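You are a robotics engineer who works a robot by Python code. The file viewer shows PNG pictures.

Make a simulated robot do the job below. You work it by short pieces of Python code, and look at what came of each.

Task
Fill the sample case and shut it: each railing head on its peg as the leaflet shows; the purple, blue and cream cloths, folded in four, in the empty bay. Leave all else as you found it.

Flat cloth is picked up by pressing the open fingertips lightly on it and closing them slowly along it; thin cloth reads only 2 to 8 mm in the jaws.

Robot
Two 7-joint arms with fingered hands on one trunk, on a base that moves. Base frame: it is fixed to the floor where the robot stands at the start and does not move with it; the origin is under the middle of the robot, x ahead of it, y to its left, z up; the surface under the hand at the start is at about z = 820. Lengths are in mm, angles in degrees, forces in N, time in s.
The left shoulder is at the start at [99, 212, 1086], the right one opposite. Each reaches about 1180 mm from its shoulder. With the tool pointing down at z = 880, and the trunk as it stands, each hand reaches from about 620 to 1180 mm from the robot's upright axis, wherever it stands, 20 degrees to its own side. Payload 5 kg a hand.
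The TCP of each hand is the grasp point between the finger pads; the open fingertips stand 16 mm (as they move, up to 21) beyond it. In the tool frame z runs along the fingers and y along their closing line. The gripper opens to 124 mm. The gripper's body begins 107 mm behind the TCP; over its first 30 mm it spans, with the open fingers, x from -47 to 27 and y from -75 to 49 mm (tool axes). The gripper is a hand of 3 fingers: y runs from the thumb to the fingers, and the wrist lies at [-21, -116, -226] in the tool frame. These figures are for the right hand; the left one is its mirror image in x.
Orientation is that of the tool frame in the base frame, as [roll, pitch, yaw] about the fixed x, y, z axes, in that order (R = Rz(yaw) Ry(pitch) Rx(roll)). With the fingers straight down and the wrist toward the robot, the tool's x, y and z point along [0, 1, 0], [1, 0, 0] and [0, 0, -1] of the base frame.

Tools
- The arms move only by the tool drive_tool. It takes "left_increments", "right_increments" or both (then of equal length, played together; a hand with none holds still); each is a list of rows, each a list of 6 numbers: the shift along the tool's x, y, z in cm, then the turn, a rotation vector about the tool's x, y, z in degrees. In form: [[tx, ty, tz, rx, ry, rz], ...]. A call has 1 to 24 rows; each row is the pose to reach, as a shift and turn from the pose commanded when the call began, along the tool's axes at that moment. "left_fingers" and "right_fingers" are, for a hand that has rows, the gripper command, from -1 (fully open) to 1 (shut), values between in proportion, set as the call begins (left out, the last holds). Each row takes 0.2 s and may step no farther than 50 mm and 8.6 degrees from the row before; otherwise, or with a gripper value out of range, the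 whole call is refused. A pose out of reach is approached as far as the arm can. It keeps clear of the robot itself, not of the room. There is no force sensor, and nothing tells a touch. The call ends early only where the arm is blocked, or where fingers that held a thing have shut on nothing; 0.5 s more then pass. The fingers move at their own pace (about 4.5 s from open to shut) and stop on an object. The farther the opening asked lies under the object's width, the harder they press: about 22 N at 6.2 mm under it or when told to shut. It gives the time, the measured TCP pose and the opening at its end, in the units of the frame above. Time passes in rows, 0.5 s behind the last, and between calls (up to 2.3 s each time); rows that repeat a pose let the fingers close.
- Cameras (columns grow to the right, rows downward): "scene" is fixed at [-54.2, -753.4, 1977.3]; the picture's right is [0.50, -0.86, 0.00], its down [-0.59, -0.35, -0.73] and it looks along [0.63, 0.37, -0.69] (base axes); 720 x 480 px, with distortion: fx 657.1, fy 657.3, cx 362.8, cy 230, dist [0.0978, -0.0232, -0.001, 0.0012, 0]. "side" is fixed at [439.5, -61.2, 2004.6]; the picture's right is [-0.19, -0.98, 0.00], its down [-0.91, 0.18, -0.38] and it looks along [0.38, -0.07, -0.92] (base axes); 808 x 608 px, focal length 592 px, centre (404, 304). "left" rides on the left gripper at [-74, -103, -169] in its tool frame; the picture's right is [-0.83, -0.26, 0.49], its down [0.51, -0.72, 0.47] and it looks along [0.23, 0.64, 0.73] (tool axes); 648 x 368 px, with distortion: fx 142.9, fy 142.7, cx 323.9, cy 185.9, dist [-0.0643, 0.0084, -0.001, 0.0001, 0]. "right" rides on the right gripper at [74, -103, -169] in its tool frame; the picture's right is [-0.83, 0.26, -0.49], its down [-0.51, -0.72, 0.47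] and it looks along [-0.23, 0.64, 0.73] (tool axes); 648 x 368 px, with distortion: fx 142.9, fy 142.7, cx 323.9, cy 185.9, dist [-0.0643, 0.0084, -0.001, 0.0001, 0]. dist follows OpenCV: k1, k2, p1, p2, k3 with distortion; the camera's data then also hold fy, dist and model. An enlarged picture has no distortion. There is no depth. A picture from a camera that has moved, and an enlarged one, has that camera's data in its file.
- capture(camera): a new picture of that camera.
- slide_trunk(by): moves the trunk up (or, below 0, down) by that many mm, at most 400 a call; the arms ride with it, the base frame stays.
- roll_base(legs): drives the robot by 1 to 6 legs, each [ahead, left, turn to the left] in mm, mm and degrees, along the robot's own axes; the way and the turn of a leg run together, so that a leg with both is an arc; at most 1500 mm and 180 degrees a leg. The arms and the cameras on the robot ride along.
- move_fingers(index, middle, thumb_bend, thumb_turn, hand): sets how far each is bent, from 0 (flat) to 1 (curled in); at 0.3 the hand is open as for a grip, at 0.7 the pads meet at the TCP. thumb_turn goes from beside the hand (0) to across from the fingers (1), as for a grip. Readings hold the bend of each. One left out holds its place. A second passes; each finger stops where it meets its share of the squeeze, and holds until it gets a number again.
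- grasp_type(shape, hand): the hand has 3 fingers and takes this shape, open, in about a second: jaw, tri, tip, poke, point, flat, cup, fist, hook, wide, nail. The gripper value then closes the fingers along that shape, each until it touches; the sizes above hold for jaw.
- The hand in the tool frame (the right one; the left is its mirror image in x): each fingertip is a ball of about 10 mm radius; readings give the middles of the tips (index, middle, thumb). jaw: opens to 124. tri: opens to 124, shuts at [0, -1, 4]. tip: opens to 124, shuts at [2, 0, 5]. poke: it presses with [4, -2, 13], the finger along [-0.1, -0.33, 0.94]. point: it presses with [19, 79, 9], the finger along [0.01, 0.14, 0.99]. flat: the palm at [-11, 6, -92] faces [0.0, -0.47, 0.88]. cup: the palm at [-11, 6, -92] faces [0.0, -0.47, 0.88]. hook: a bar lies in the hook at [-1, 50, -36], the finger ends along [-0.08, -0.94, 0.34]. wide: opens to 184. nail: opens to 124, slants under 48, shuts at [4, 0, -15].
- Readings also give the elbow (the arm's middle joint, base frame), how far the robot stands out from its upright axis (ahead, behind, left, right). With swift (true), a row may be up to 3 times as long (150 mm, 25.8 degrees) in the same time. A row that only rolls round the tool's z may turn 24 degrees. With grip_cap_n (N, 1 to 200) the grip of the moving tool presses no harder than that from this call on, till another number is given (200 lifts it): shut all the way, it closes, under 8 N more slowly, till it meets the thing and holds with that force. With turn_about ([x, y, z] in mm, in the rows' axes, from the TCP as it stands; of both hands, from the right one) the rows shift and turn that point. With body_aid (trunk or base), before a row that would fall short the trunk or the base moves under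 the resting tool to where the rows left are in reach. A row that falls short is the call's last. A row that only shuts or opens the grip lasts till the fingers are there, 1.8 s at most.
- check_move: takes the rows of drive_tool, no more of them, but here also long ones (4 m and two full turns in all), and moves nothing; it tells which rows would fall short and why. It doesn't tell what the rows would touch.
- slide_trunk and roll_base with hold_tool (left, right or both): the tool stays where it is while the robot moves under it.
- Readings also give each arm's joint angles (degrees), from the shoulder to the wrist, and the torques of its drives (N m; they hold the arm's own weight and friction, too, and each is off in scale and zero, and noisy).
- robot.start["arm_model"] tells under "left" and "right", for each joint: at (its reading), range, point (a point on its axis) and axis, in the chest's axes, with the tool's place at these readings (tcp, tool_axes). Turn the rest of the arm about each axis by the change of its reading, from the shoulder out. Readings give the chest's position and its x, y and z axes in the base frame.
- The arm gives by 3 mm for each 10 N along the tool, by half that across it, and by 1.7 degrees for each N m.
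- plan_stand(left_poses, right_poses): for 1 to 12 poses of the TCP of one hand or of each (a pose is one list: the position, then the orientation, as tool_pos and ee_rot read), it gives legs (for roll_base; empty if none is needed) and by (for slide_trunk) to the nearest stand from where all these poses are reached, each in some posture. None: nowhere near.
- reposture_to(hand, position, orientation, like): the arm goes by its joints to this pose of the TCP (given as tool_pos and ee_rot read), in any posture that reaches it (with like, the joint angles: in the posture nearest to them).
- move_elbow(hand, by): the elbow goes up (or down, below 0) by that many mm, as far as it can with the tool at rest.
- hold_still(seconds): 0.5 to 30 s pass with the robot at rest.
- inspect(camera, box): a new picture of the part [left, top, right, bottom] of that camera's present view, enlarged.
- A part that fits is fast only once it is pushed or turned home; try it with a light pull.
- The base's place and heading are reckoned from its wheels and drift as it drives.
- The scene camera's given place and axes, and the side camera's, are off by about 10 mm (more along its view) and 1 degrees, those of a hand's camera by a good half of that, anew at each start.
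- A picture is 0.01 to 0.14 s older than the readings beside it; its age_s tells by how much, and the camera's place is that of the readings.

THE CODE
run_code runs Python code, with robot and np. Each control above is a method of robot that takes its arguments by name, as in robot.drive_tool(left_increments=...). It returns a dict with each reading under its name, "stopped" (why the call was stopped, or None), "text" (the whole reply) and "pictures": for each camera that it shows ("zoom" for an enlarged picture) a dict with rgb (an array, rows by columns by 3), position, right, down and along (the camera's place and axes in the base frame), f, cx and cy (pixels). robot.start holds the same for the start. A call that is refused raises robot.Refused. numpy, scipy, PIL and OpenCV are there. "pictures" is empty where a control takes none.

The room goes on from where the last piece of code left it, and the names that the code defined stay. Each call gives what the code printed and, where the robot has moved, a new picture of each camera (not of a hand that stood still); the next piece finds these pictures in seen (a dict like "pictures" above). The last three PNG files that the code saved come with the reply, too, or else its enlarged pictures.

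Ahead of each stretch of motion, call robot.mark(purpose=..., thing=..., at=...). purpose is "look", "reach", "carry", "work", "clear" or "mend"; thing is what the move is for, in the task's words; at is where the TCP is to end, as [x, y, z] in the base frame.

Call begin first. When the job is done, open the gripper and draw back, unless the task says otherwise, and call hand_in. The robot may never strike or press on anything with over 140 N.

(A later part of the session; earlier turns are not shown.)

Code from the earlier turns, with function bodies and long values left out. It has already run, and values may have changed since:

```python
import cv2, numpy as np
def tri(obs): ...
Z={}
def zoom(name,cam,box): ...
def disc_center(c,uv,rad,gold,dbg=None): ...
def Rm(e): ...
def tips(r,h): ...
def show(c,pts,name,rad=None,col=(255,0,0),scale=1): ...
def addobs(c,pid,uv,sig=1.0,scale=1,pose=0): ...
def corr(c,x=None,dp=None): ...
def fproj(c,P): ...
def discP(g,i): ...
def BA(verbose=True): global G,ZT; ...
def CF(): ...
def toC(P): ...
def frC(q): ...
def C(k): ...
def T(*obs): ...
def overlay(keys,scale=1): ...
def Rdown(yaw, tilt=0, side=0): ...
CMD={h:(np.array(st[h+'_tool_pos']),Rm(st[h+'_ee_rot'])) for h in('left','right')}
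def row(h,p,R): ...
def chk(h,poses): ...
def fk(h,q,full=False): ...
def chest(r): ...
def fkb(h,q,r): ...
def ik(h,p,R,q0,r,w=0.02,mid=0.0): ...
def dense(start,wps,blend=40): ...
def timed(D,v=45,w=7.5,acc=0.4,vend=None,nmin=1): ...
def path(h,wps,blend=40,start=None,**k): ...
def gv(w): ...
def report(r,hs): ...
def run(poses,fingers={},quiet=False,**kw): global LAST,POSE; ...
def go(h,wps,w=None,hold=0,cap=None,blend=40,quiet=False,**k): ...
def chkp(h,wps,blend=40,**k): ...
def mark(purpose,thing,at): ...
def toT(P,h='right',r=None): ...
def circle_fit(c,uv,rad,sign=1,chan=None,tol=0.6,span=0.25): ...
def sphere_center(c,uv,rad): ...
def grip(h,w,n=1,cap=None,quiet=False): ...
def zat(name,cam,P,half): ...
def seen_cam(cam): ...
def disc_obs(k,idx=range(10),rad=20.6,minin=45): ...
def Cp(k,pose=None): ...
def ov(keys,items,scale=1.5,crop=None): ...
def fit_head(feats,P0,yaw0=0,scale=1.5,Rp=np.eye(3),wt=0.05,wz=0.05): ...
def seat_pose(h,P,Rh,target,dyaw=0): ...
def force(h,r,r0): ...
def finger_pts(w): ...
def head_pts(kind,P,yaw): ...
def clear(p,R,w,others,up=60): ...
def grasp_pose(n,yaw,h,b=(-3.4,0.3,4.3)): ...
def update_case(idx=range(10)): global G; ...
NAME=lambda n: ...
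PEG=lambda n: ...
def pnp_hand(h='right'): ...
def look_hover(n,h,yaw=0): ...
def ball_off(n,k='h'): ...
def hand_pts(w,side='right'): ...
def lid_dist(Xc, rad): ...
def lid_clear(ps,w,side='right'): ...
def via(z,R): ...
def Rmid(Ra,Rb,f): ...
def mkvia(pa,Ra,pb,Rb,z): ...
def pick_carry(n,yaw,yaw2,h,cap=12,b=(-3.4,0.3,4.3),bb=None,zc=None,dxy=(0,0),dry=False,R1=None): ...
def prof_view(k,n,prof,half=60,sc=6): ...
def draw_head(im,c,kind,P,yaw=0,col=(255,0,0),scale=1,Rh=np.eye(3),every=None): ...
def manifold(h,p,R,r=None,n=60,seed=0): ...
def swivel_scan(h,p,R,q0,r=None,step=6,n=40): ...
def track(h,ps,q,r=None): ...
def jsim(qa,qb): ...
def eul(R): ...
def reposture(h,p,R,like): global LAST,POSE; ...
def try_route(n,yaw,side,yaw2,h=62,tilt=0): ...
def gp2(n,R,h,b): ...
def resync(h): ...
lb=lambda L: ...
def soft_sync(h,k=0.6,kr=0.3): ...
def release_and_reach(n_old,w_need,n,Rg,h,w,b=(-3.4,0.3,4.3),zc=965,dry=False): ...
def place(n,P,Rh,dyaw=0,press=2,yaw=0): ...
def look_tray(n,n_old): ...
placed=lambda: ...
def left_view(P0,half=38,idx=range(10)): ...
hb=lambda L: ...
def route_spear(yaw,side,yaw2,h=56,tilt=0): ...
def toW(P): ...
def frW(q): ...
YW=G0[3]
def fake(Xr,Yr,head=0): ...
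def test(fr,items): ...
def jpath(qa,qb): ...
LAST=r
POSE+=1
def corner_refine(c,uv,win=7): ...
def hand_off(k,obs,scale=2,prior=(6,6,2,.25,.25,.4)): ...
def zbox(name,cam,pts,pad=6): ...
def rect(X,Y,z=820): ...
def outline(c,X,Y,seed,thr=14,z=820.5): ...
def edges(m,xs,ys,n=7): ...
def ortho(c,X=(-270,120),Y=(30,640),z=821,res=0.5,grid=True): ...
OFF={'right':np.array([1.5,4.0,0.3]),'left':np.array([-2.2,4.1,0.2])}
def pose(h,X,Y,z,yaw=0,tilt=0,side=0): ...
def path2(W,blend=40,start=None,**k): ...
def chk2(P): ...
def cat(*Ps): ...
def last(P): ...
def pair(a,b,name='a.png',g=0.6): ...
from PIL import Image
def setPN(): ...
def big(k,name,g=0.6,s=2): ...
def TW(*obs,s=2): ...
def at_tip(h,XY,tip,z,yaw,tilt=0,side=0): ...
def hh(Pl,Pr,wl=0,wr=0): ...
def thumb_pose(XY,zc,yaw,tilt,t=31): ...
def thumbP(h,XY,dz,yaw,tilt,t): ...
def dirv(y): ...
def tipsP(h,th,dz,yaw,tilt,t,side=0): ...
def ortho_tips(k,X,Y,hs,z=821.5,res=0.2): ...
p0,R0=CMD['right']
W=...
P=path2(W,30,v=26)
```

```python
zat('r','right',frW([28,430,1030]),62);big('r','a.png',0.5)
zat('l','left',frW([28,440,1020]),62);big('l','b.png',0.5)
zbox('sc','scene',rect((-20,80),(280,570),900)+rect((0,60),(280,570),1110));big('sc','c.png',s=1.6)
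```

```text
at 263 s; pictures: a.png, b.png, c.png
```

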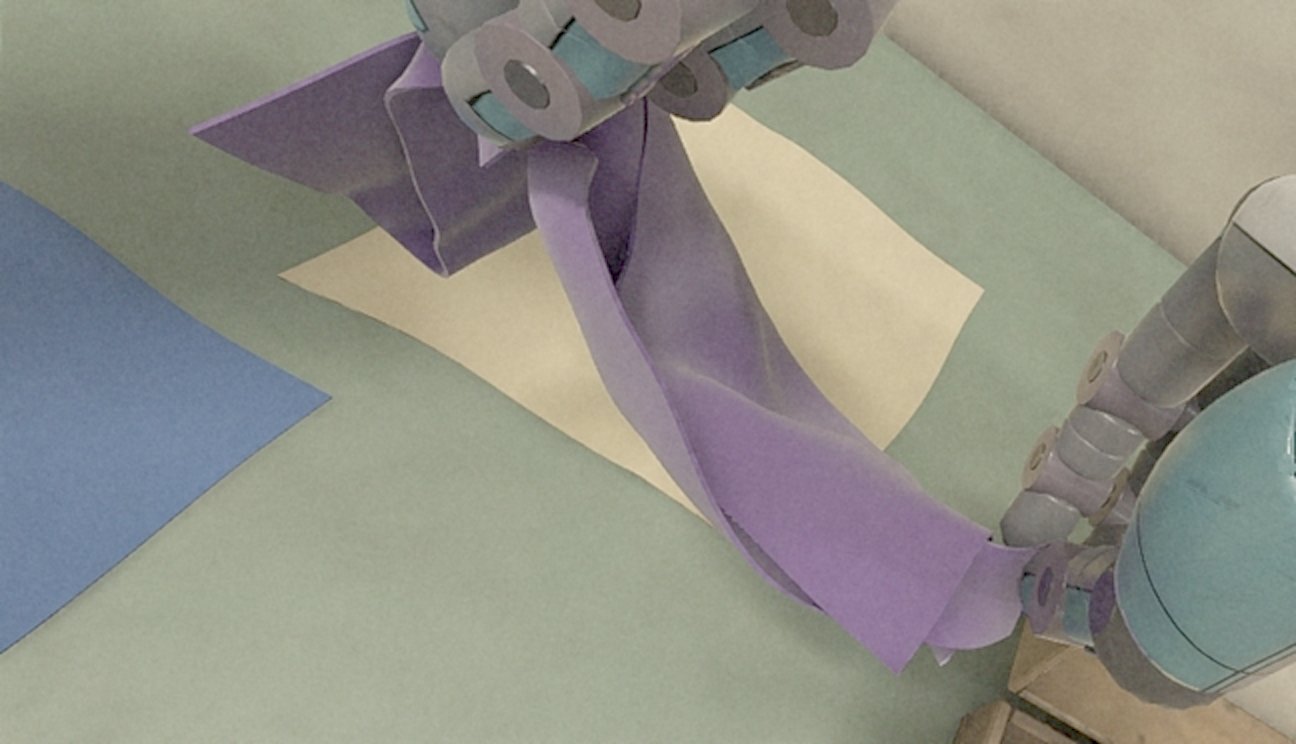

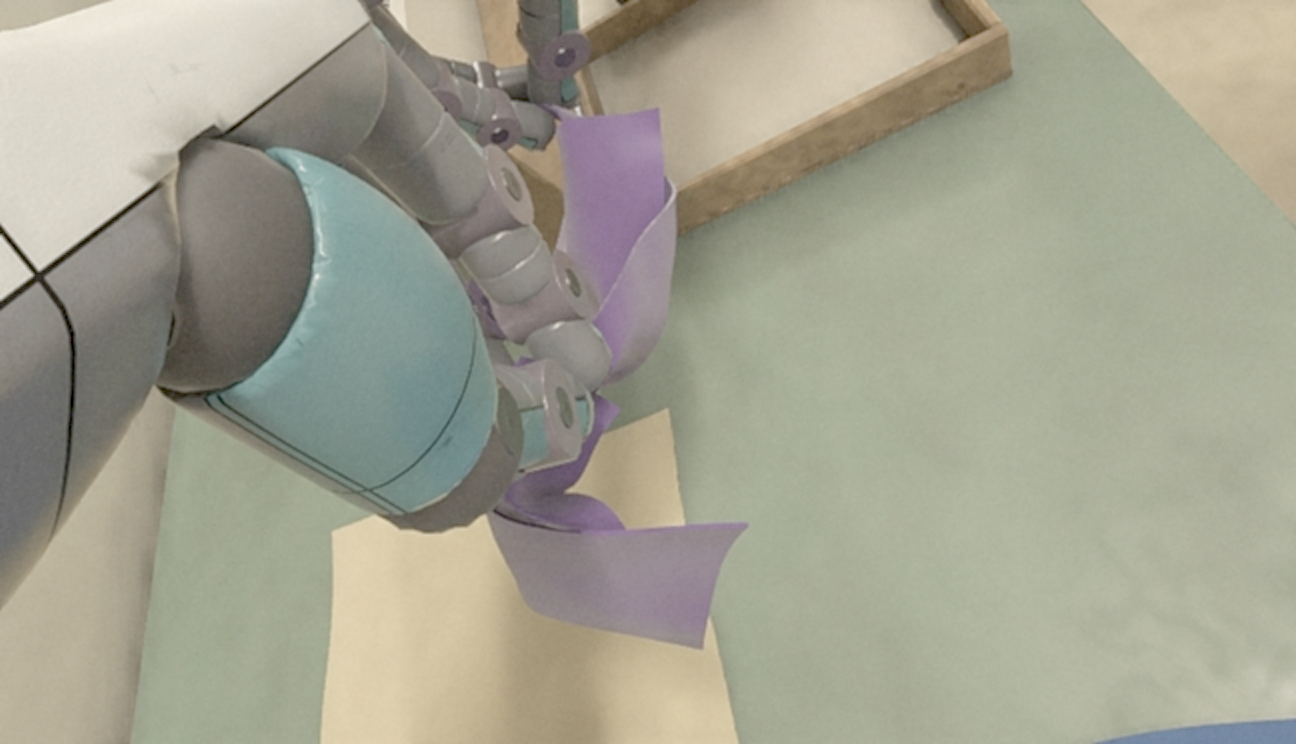

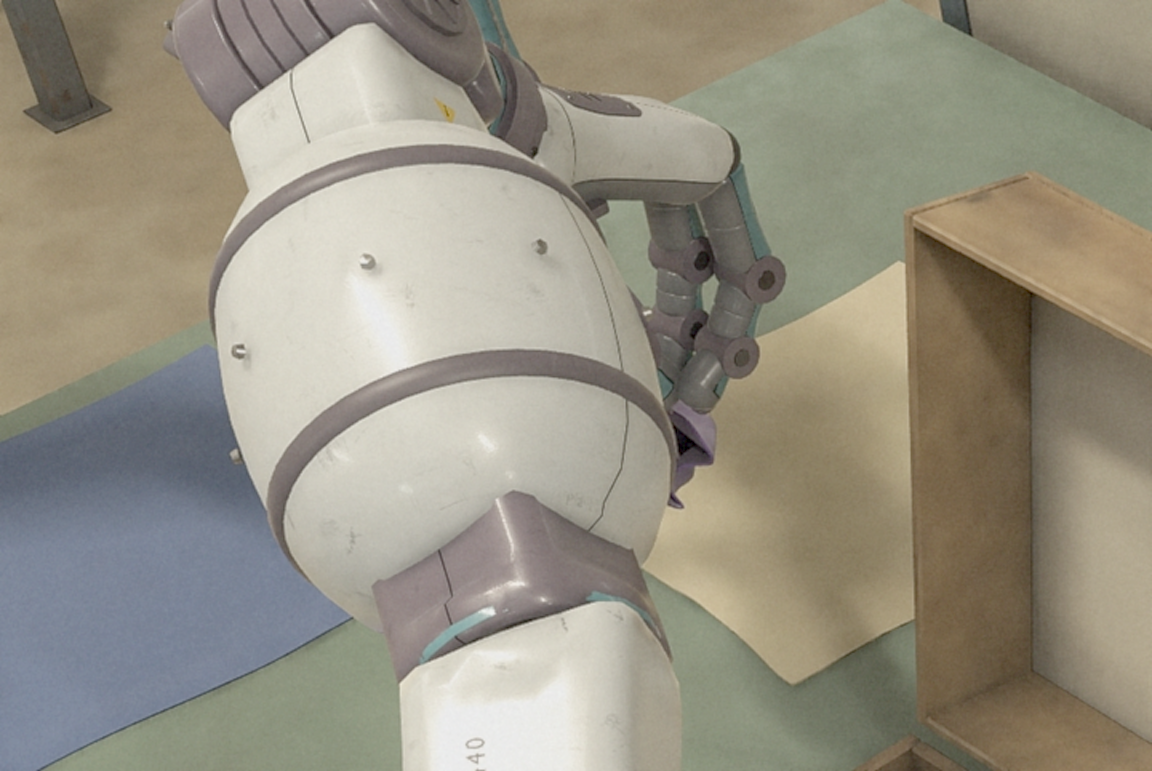

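```python
mark('mend','purple cloth',CMD['left'][0])
r=robot.move_fingers(middle=0.52,hand='left');LAST=r;POSE+=1;report(r,['left','right']);print(r['left_bend'],r['left_shape'])
setPN();zat('l','left',frW([28,400,950]),100);zat('r','right',frW([28,420,980]),110);pair('l','r')
```

```text
t 263.8 stopped None
  left [ 905.9  495.1 1104.8] err [ 0.41 -0.13  0.  ] [ 0.1  -0.01  0.29] w 0.0 q [126.7, 31.1, -58.7, 82.4, 104.9, -89.1, -27.9] tips [[-7.6, 6.2, 3.0], [15.7, 35.8, 4.7], [3.5, -3.7, -0.3]]
  right [ 871.7  336.5 1052.1] err [-0.41  0.61  0.4 ] [ 0.07 -0.21 -0.11] w 3.2 q [130.3, 42.4, -70.8, 106.5, 67.2, -90.3, 56.1] tips [[8.9, 9.1, 3.8], [-15.1, 5.5, 2.5], [-1.0, -4.3, 1.1]]
[0.71, 0.53, 0.72, 1.0] fingers
at 264 s; pictures: scene, left, side, a.png
```

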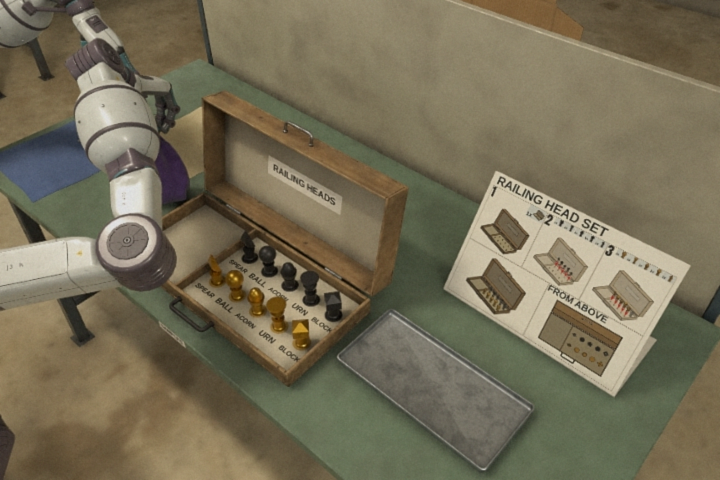

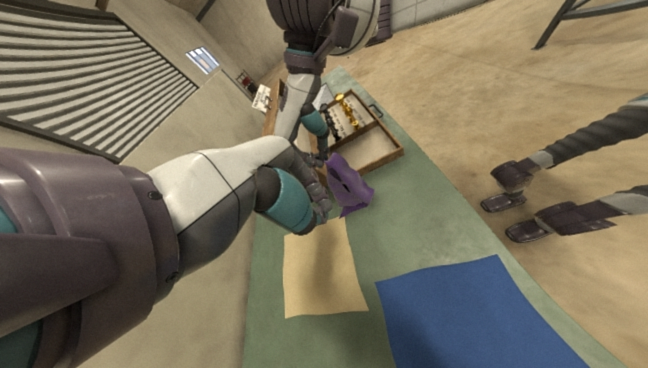

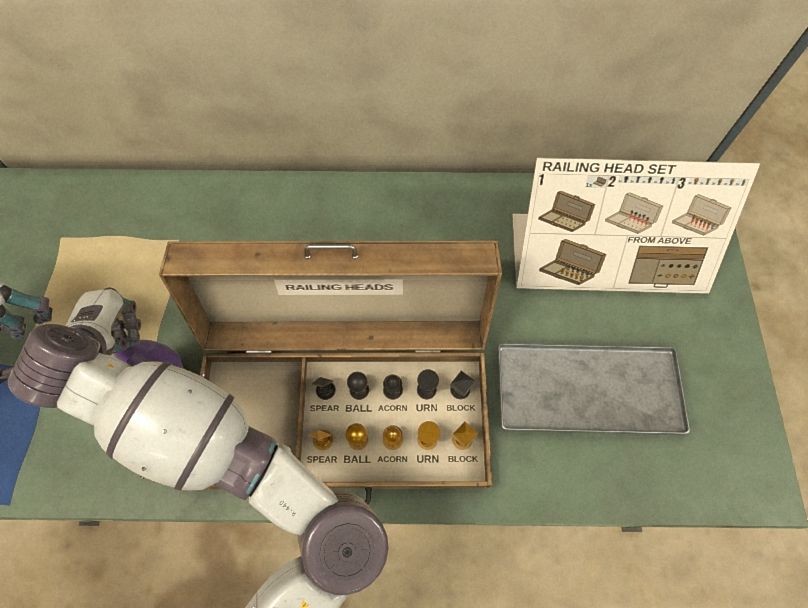

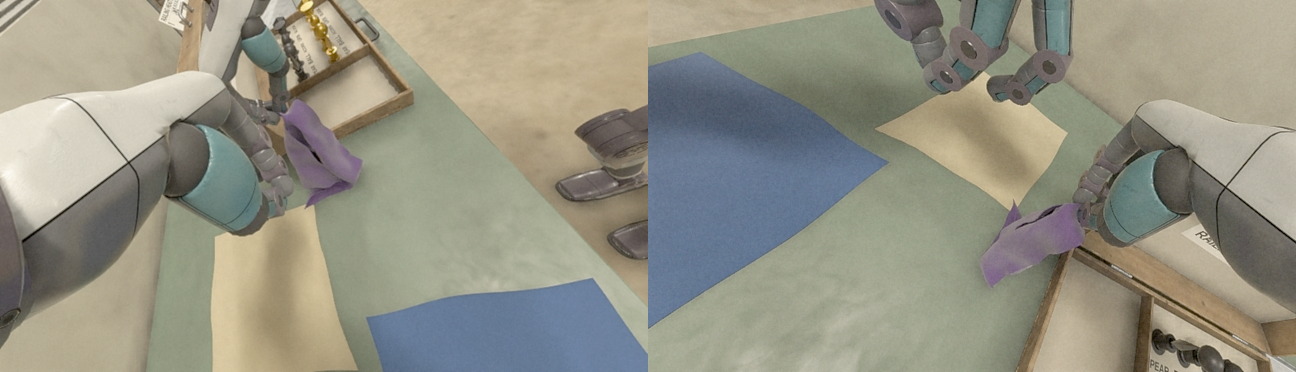

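```python
zat('r','right',frW([28,330,920]),45);big('r','a.png',0.5)
zat('l','left',frW([28,330,930]),40);big('l','b.png',0.5)
zbox('sc','scene',rect((-40,100),(260,400),820)+rect((0,60),(280,400),1060));big('sc','c.png',s=1.6)
```

```text
at 265 s; pictures: a.png, b.png, c.png
```

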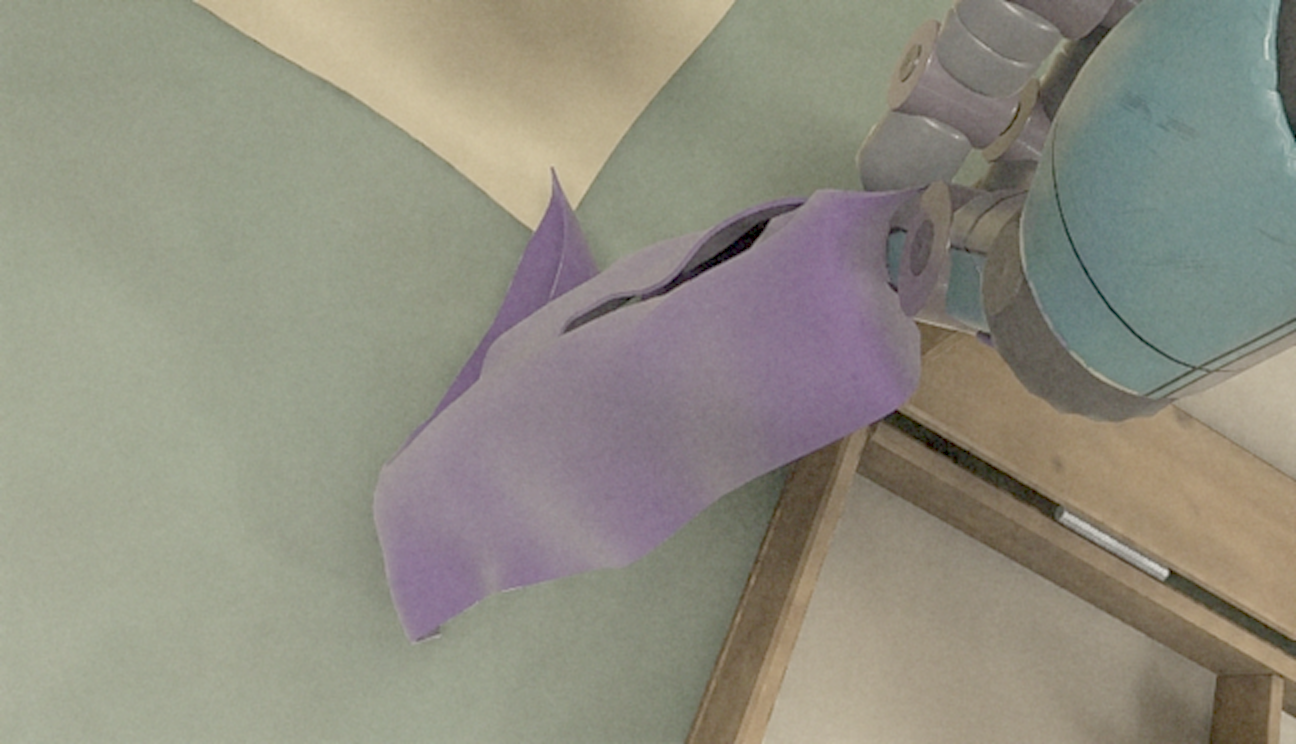

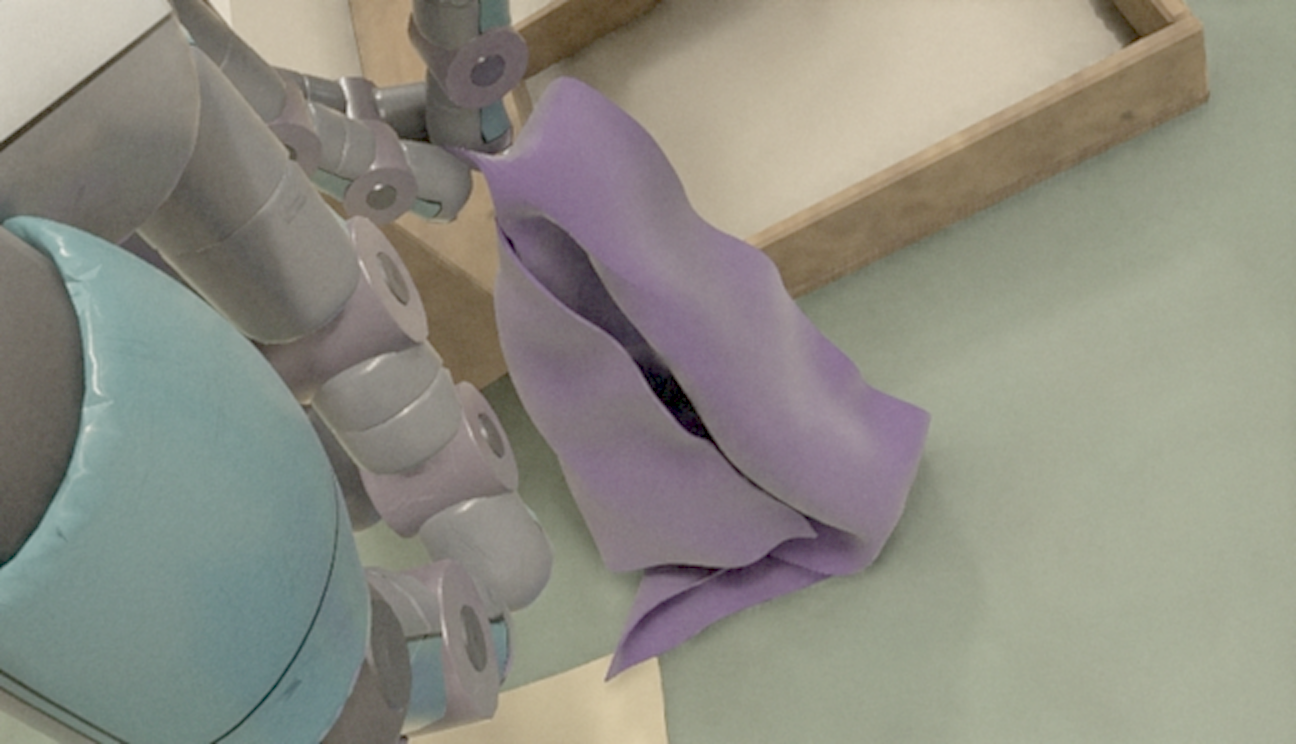

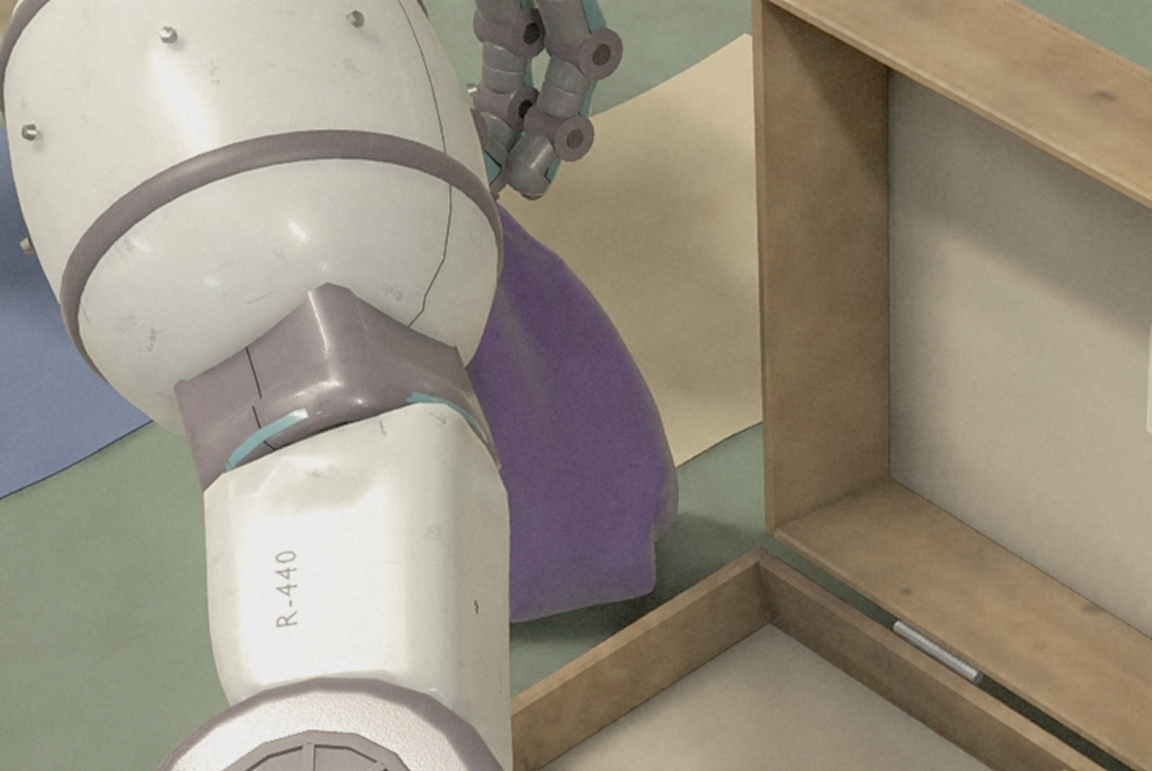

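```python
for s in(45,-45): print(s,Rdown(0,0,s)[:,2].round(2))
W={'right':[pose('right',10,335,1170,4,0),pose('right',-90,380,1215,4,0)],'left':[pose('left',-20,590,1100,-50,0,0),pose('left',-90,590,1010,-10,0,-45)]}
P=path2(W,40,v=30)
print(min(hh(a,b,50)[0] for a,b in zip(P['left'],P['right'])),lid_clear(P['right'],5),Rdown(-10,0,-45)[:,2])
print(chk2(P))
```

```text
45 [ 0.    0.71 -0.71]
-45 [ 0.   -0.71 -0.71]
77.9 52.7 [-0.12 -0.7  -0.71]
15 rows: every row is in reach
True
at 265 s; pictures: scene, side
```

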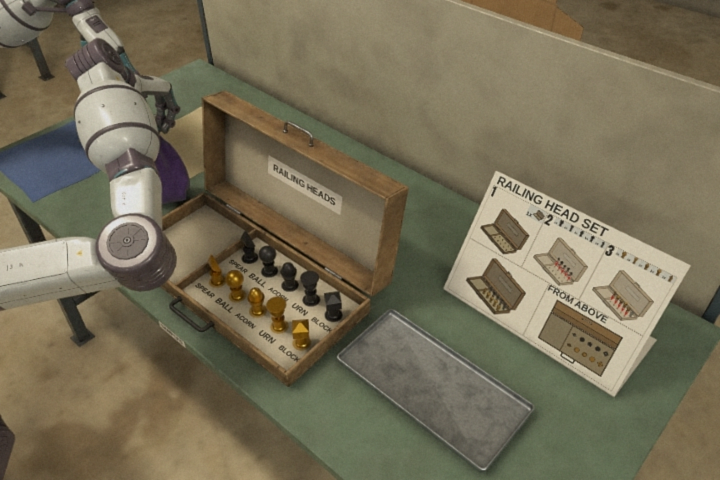

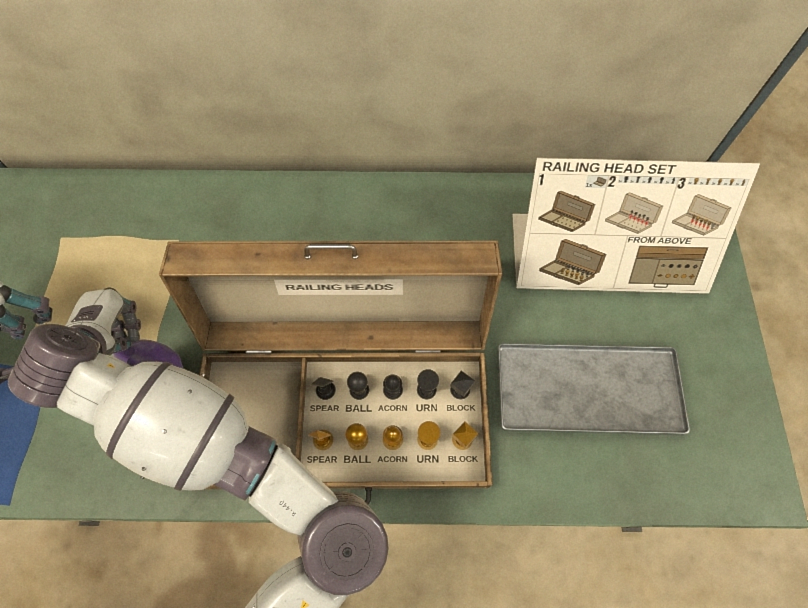

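```python
mark('mend','purple cloth',W['right'][-1][0])
r=run(P,{'left':gv(50)});print(r['left_shape'])
r=robot.hold_still(seconds=1.0);LAST=r
setPN()
box=rect((-160,-20),(310,450),840)+rect((-120,-60),(350,410),1220)
zbox('l','left',box);zbox('r','right',rect((-170,-10),(300,460),950));zbox('sc','scene',box);zbox('s','side',box)
big('l','a.png',0.5);big('sc','b.png',s=1.6);big('r','c.png',0.5,s=1.5)
```

```text
t 268.5 stopped None
  right [ 767.4  417.4 1214.5] err [-0.91  0.8  -0.2 ] [-0.03 -0.2  -0.01] w 3.1 q [146.9, 37.0, -67.9, 109.5, 82.1, -103.0, 65.5] tips [[8.9, 9.1, 3.8], [-15.1, 5.5, 2.5], [-1.0, -4.3, 1.1]]
  left [ 813.4  615.9 1012.8] err [ 0.23 -0.48  0.53] [ 0.16 -0.14 -0.04] w 50.1 q [106.7, 68.8, -56.8, 122.2, 92.9, -50.6, 57.5] tips [[-9.2, 34.9, 4.5], [15.5, 33.6, 4.6], [0.7, -35.9, 2.8]]
jaw
at 271 s; pictures: scene, right, left, side, a.png, b.png, c.png
```

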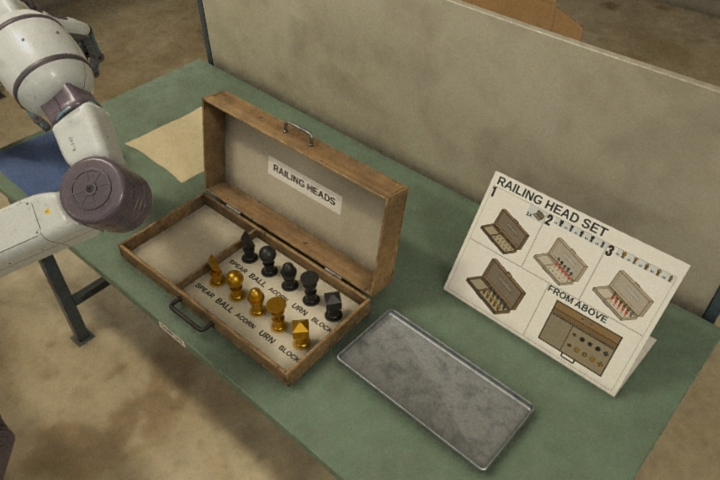

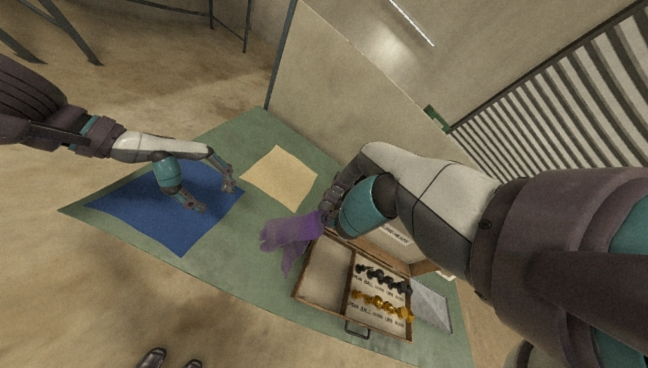

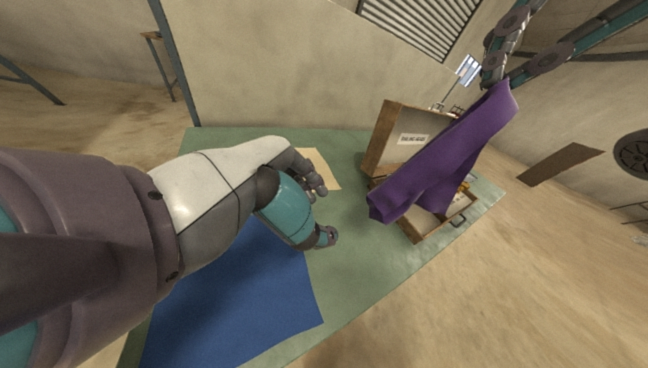

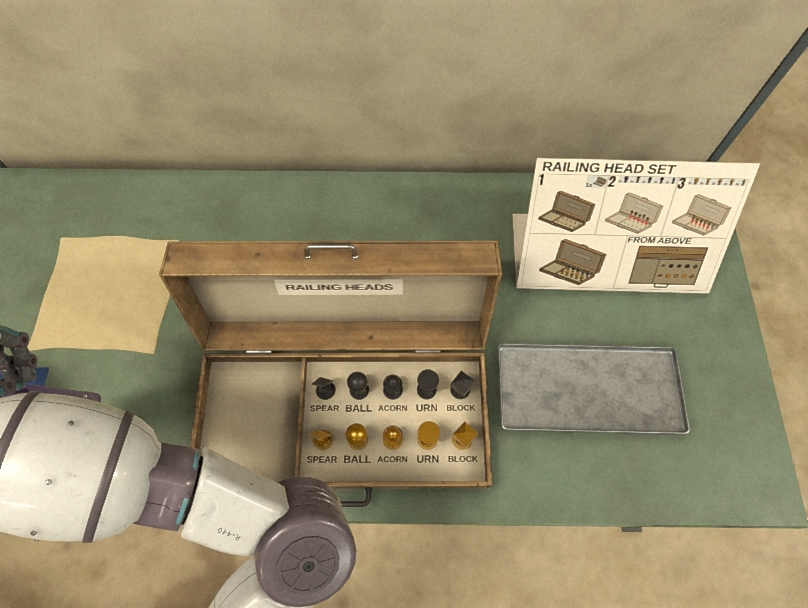

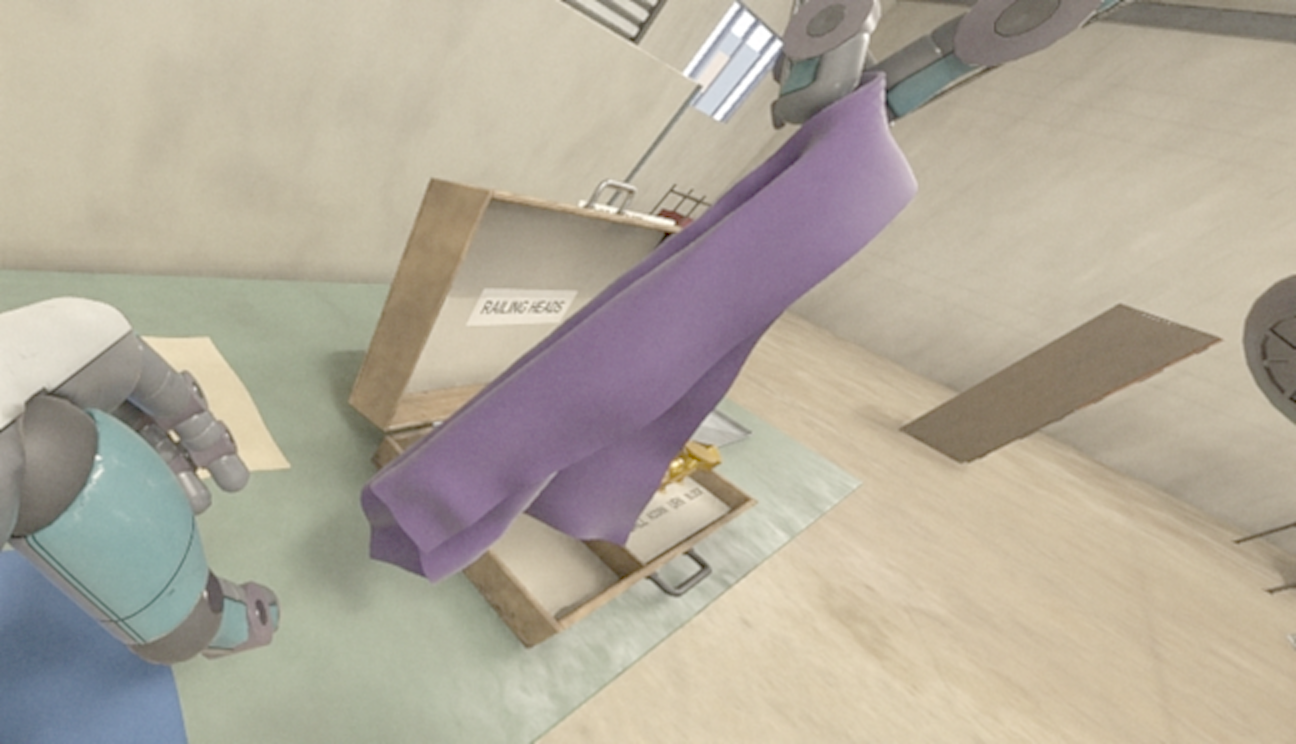

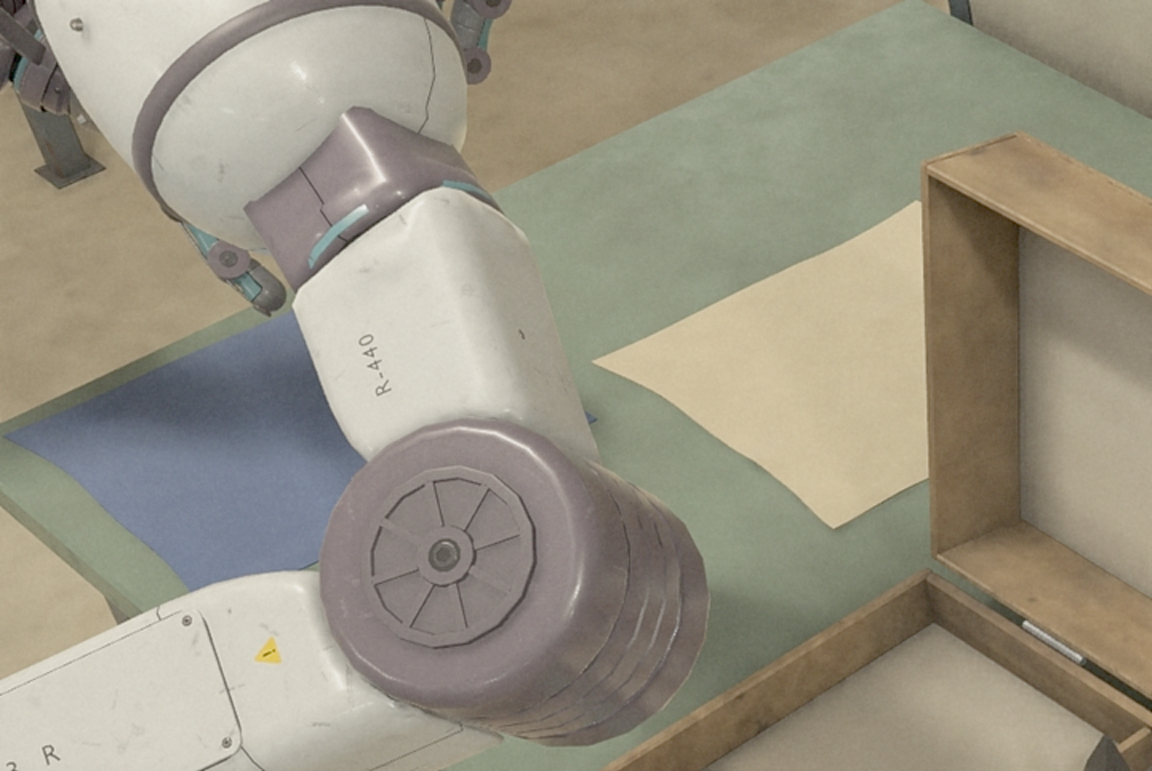

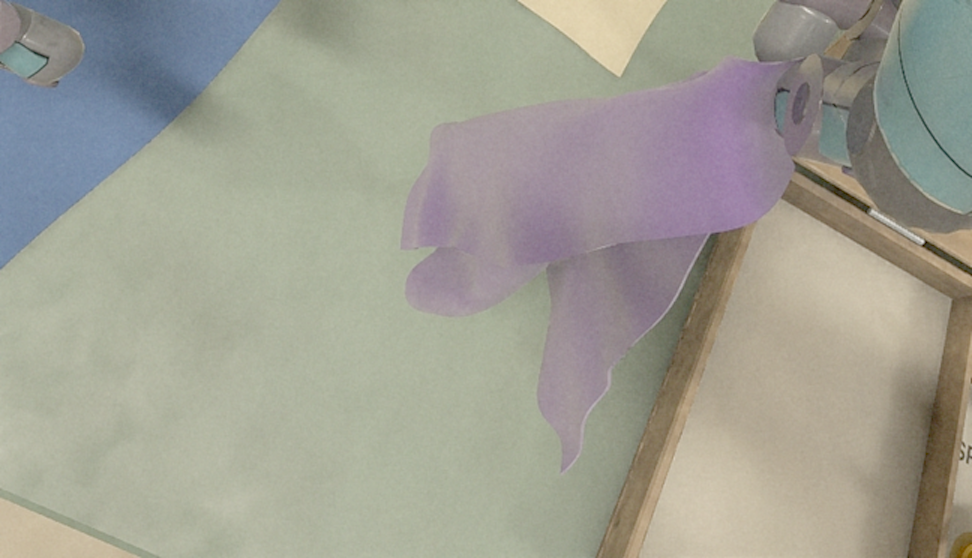

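```python
def TW2(*obs):
    P,e=tri([(Cp(k),np.array(uv)/s) for k,uv,s in obs]);return toW(P).round(1),e
print(TW2(('l',(627,546),2),('r',(563,473),1.5)))
Pc=frW(TW2(('l',(627,546),2),('r',(563,473),1.5))[0])
zat('l5','left',Pc+[15,0,25],42);zat('r5','right',Pc+[15,0,25],32)
big('l5','a.png',0.5);big('r5','b.png',0.5)
print(toW(Cp('l5')['position']),toW(Cp('r5')['position']))
```

```text
(array([-166.9,  344.2, 1011.6]), [1.4, 1.4])
[-180.1   673.18 1179.34] [-203.19  453.67 1384.28]
at 271 s; pictures: a.png, b.png
```

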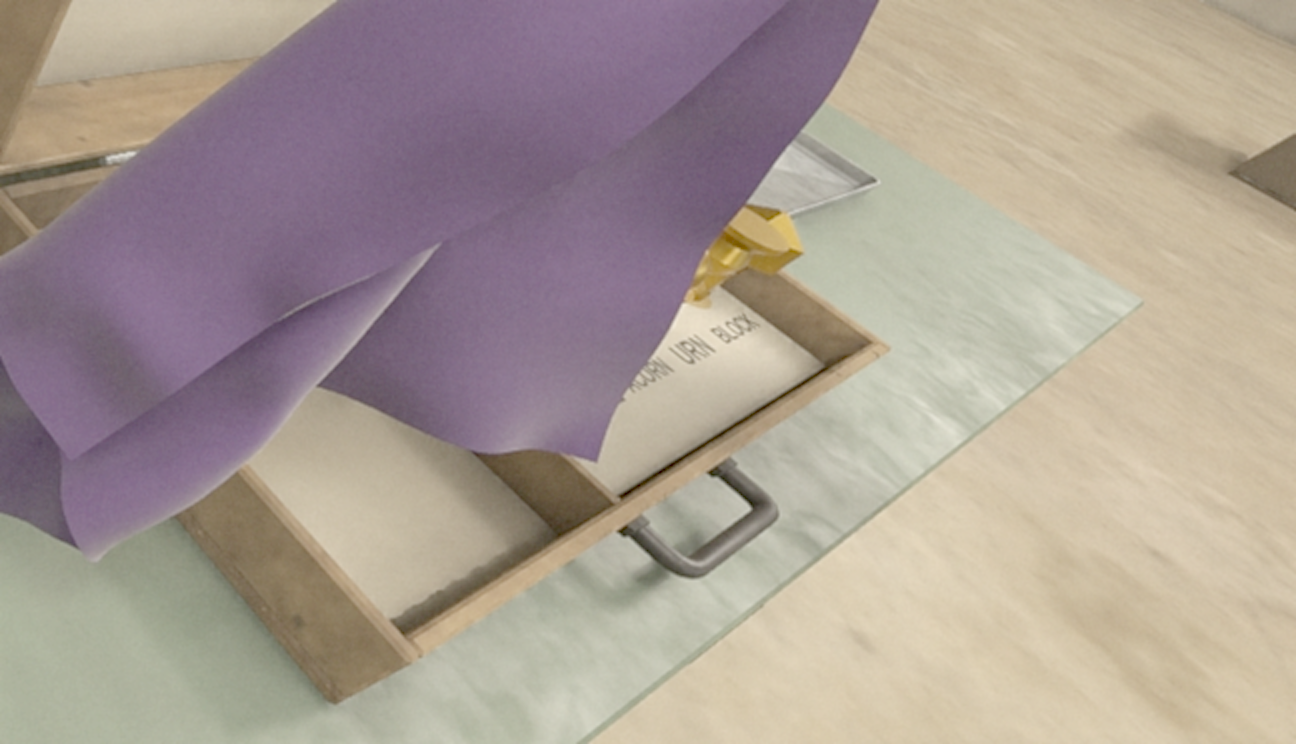

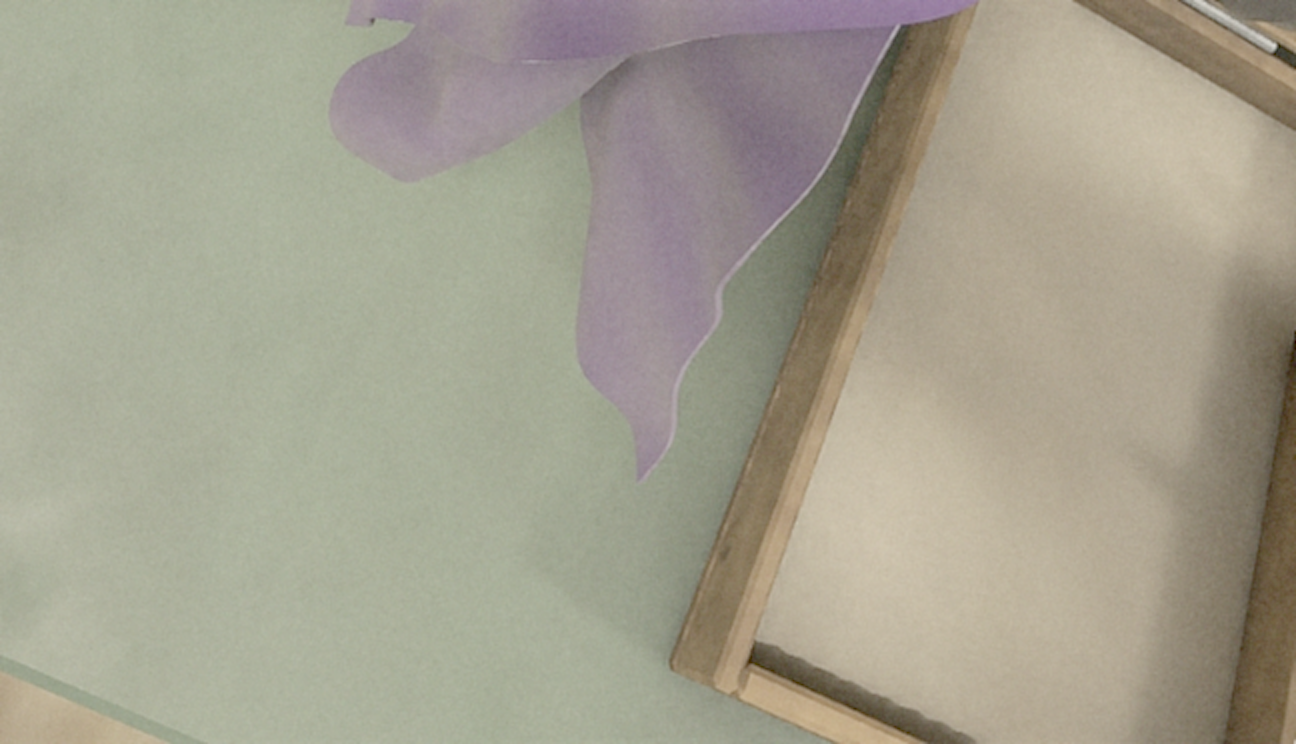

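```python
def curve3(ka,A,kb,B,s=2):
    B=np.array(B,float);t=np.linspace(0,len(B)-1,300);Bd=np.c_[np.interp(t,range(len(B)),B[:,0]),np.interp(t,range(len(B)),B[:,1])]
    ca,cb=Cp(ka),Cp(kb);out=[]
    for a in A:
        rs=[tri([(ca,np.array(a)/s),(cb,b/s)]) for b in Bd];i=int(np.argmin([r[1][0] for r in rs]));out.append(toW(rs[i][0]));print(a,toW(rs[i][0]).round(1),rs[i][1][0])
    return np.array(out)
print(TW2(('l5',(597,460),2),('r5',(640,481),2)))
E1=curve3('l5',[(597,460),(612,412),(640,370),(685,298),(700,255),(745,200),(825,100)],'r5',[(640,481),(675,430),(680,380),(718,315),(722,285),(815,185),(860,90),(898,25)])
E2=curve3('l5',[(550,450),(480,452),(400,425),(320,387)],'r5',[(640,481),(625,415),(580,365),(592,190),(580,100)])
print(TW2(('l5',(92,556),2),('r5',(408,181),2)),TW2(('l5',(72,457),2),('r5',(347,22),2)))
```

```text
(array([-169.7,  340.4, 1012.8]), [0.7, 0.7])
(597, 460) [-169.1  340.1 1012.7] 0.0
(612, 412) [-162.3  342.  1025.3] 0.0
(640, 370) [-158.6  348.  1040. ] 0.0
(685, 298) [-152.5  355.3 1061.5] 0.0
(700, 255) [-147.7  357.4 1071.2] 0.0
(745, 200) [-145.2  363.7 1086.9] 0.1
(825, 100) [-139.8  366.7 1110.1] 0.1
(550, 450) [-162.1  347.7 1010.2] 0.0
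(480, 452) [-154.9  361.8 1004.6] 0.1
(400, 425) [-139.7  367.4  997.6] 0.0
(320, 387) [-121.8  375.4  993.5] 0.1
(array([-123.7,  405.4,  914.3]), [2.0, 2.0]) (array([-109.8,  444.3,  969. ]), [1.1, 1.1])
at 271 s; pictures: none, as the robot has not moved
```

```python
cl=np.vstack([E1,E2,[[-124,405,914],[-110,444,969],[-120,420,1050],[-125,410,1150],[-100,440,1050],[-90,420,900],[-130,390,960]]]);clW=np.array([frW(q) for q in cl])
def cl_clear(ps,w,side,pts):
    F=hand_pts(w,side);return [round(float((np.linalg.norm((F[:,:3]@R.T+p)[:,None]-pts[None],axis=2)-F[:,3][:,None]).min())) for p,R in ps]
g=np.array([-146,361,1026.]);yw=-46;dn=np.array([*dirv(yw+90),0])
def P3(h,q,yaw,tilt=0,side=0): R=Rdown(YW+yaw,tilt,side);return frW(q)-R@[0,0,4]-OFF[h],R
pre=P3('left',g-dn*66,yw,0,50);gr=P3('left',g,yw,0,50)
wps=[P3('left',(-215,500,1025),-32,0,5),P3('left',(-250,385,1026),-46,0,42),pre]
Pl=path('left',wps,40,v=35)
print(cl_clear(Pl,50,'left',clW));print(cl_clear(path('left',[gr],start=pre,v=10),50,'left',clW),min(hh(p,CMD['right'],50)[0] for p in Pl+[gr]))
print(chk2({'left':Pl+[gr]}))
```

```text
[124, 111, 95, 79, 65, 55, 52, 50, 52, 50, 49, 43, 37, 27, 19, 32, 39]
[37, 32, 27, 24, 23, 24, 23, 23, 23] 98.8
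18 rows: every row is in reach
True
at 271 s; pictures: scene, side
```

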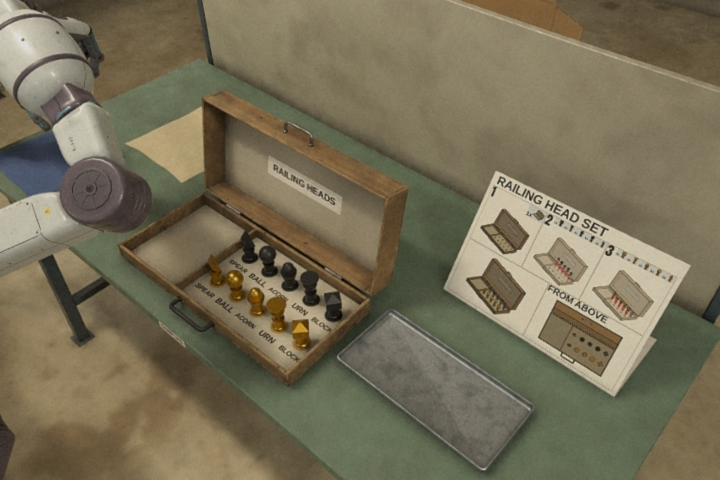

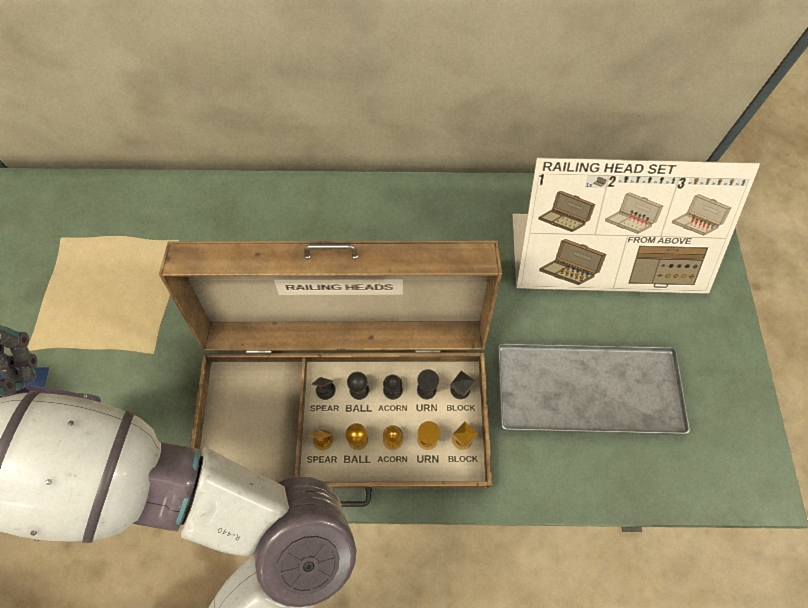

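```python
mark('mend','purple cloth',gr[0])
r=run({'left':Pl})
setPN();zat('l','left',frW(g-dn*25),60);zat('r','right',frW(g-dn*25),40)
show(Cp('l'),[frW(q) for q in np.vstack([E1[:5],E2,g])],'a.png',scale=2);show(Cp('r'),[frW(q) for q in np.vstack([E1[:5],E2,g])],'b.png',scale=2)
```

```text
t 275.3 stopped None
  left [ 654.9  368.2 1028.8] err [ 0.42 -0.65  0.43] [0.11 0.19 0.22] w 50.1 q [151.0, 8.1, -92.4, 127.2, 58.1, -104.4, 52.6] tips [[-9.2, 34.9, 4.5], [15.5, 33.6, 4.6], [0.7, -35.9, 2.8]]
at 275 s; pictures: scene, left, side, a.png, b.png
```

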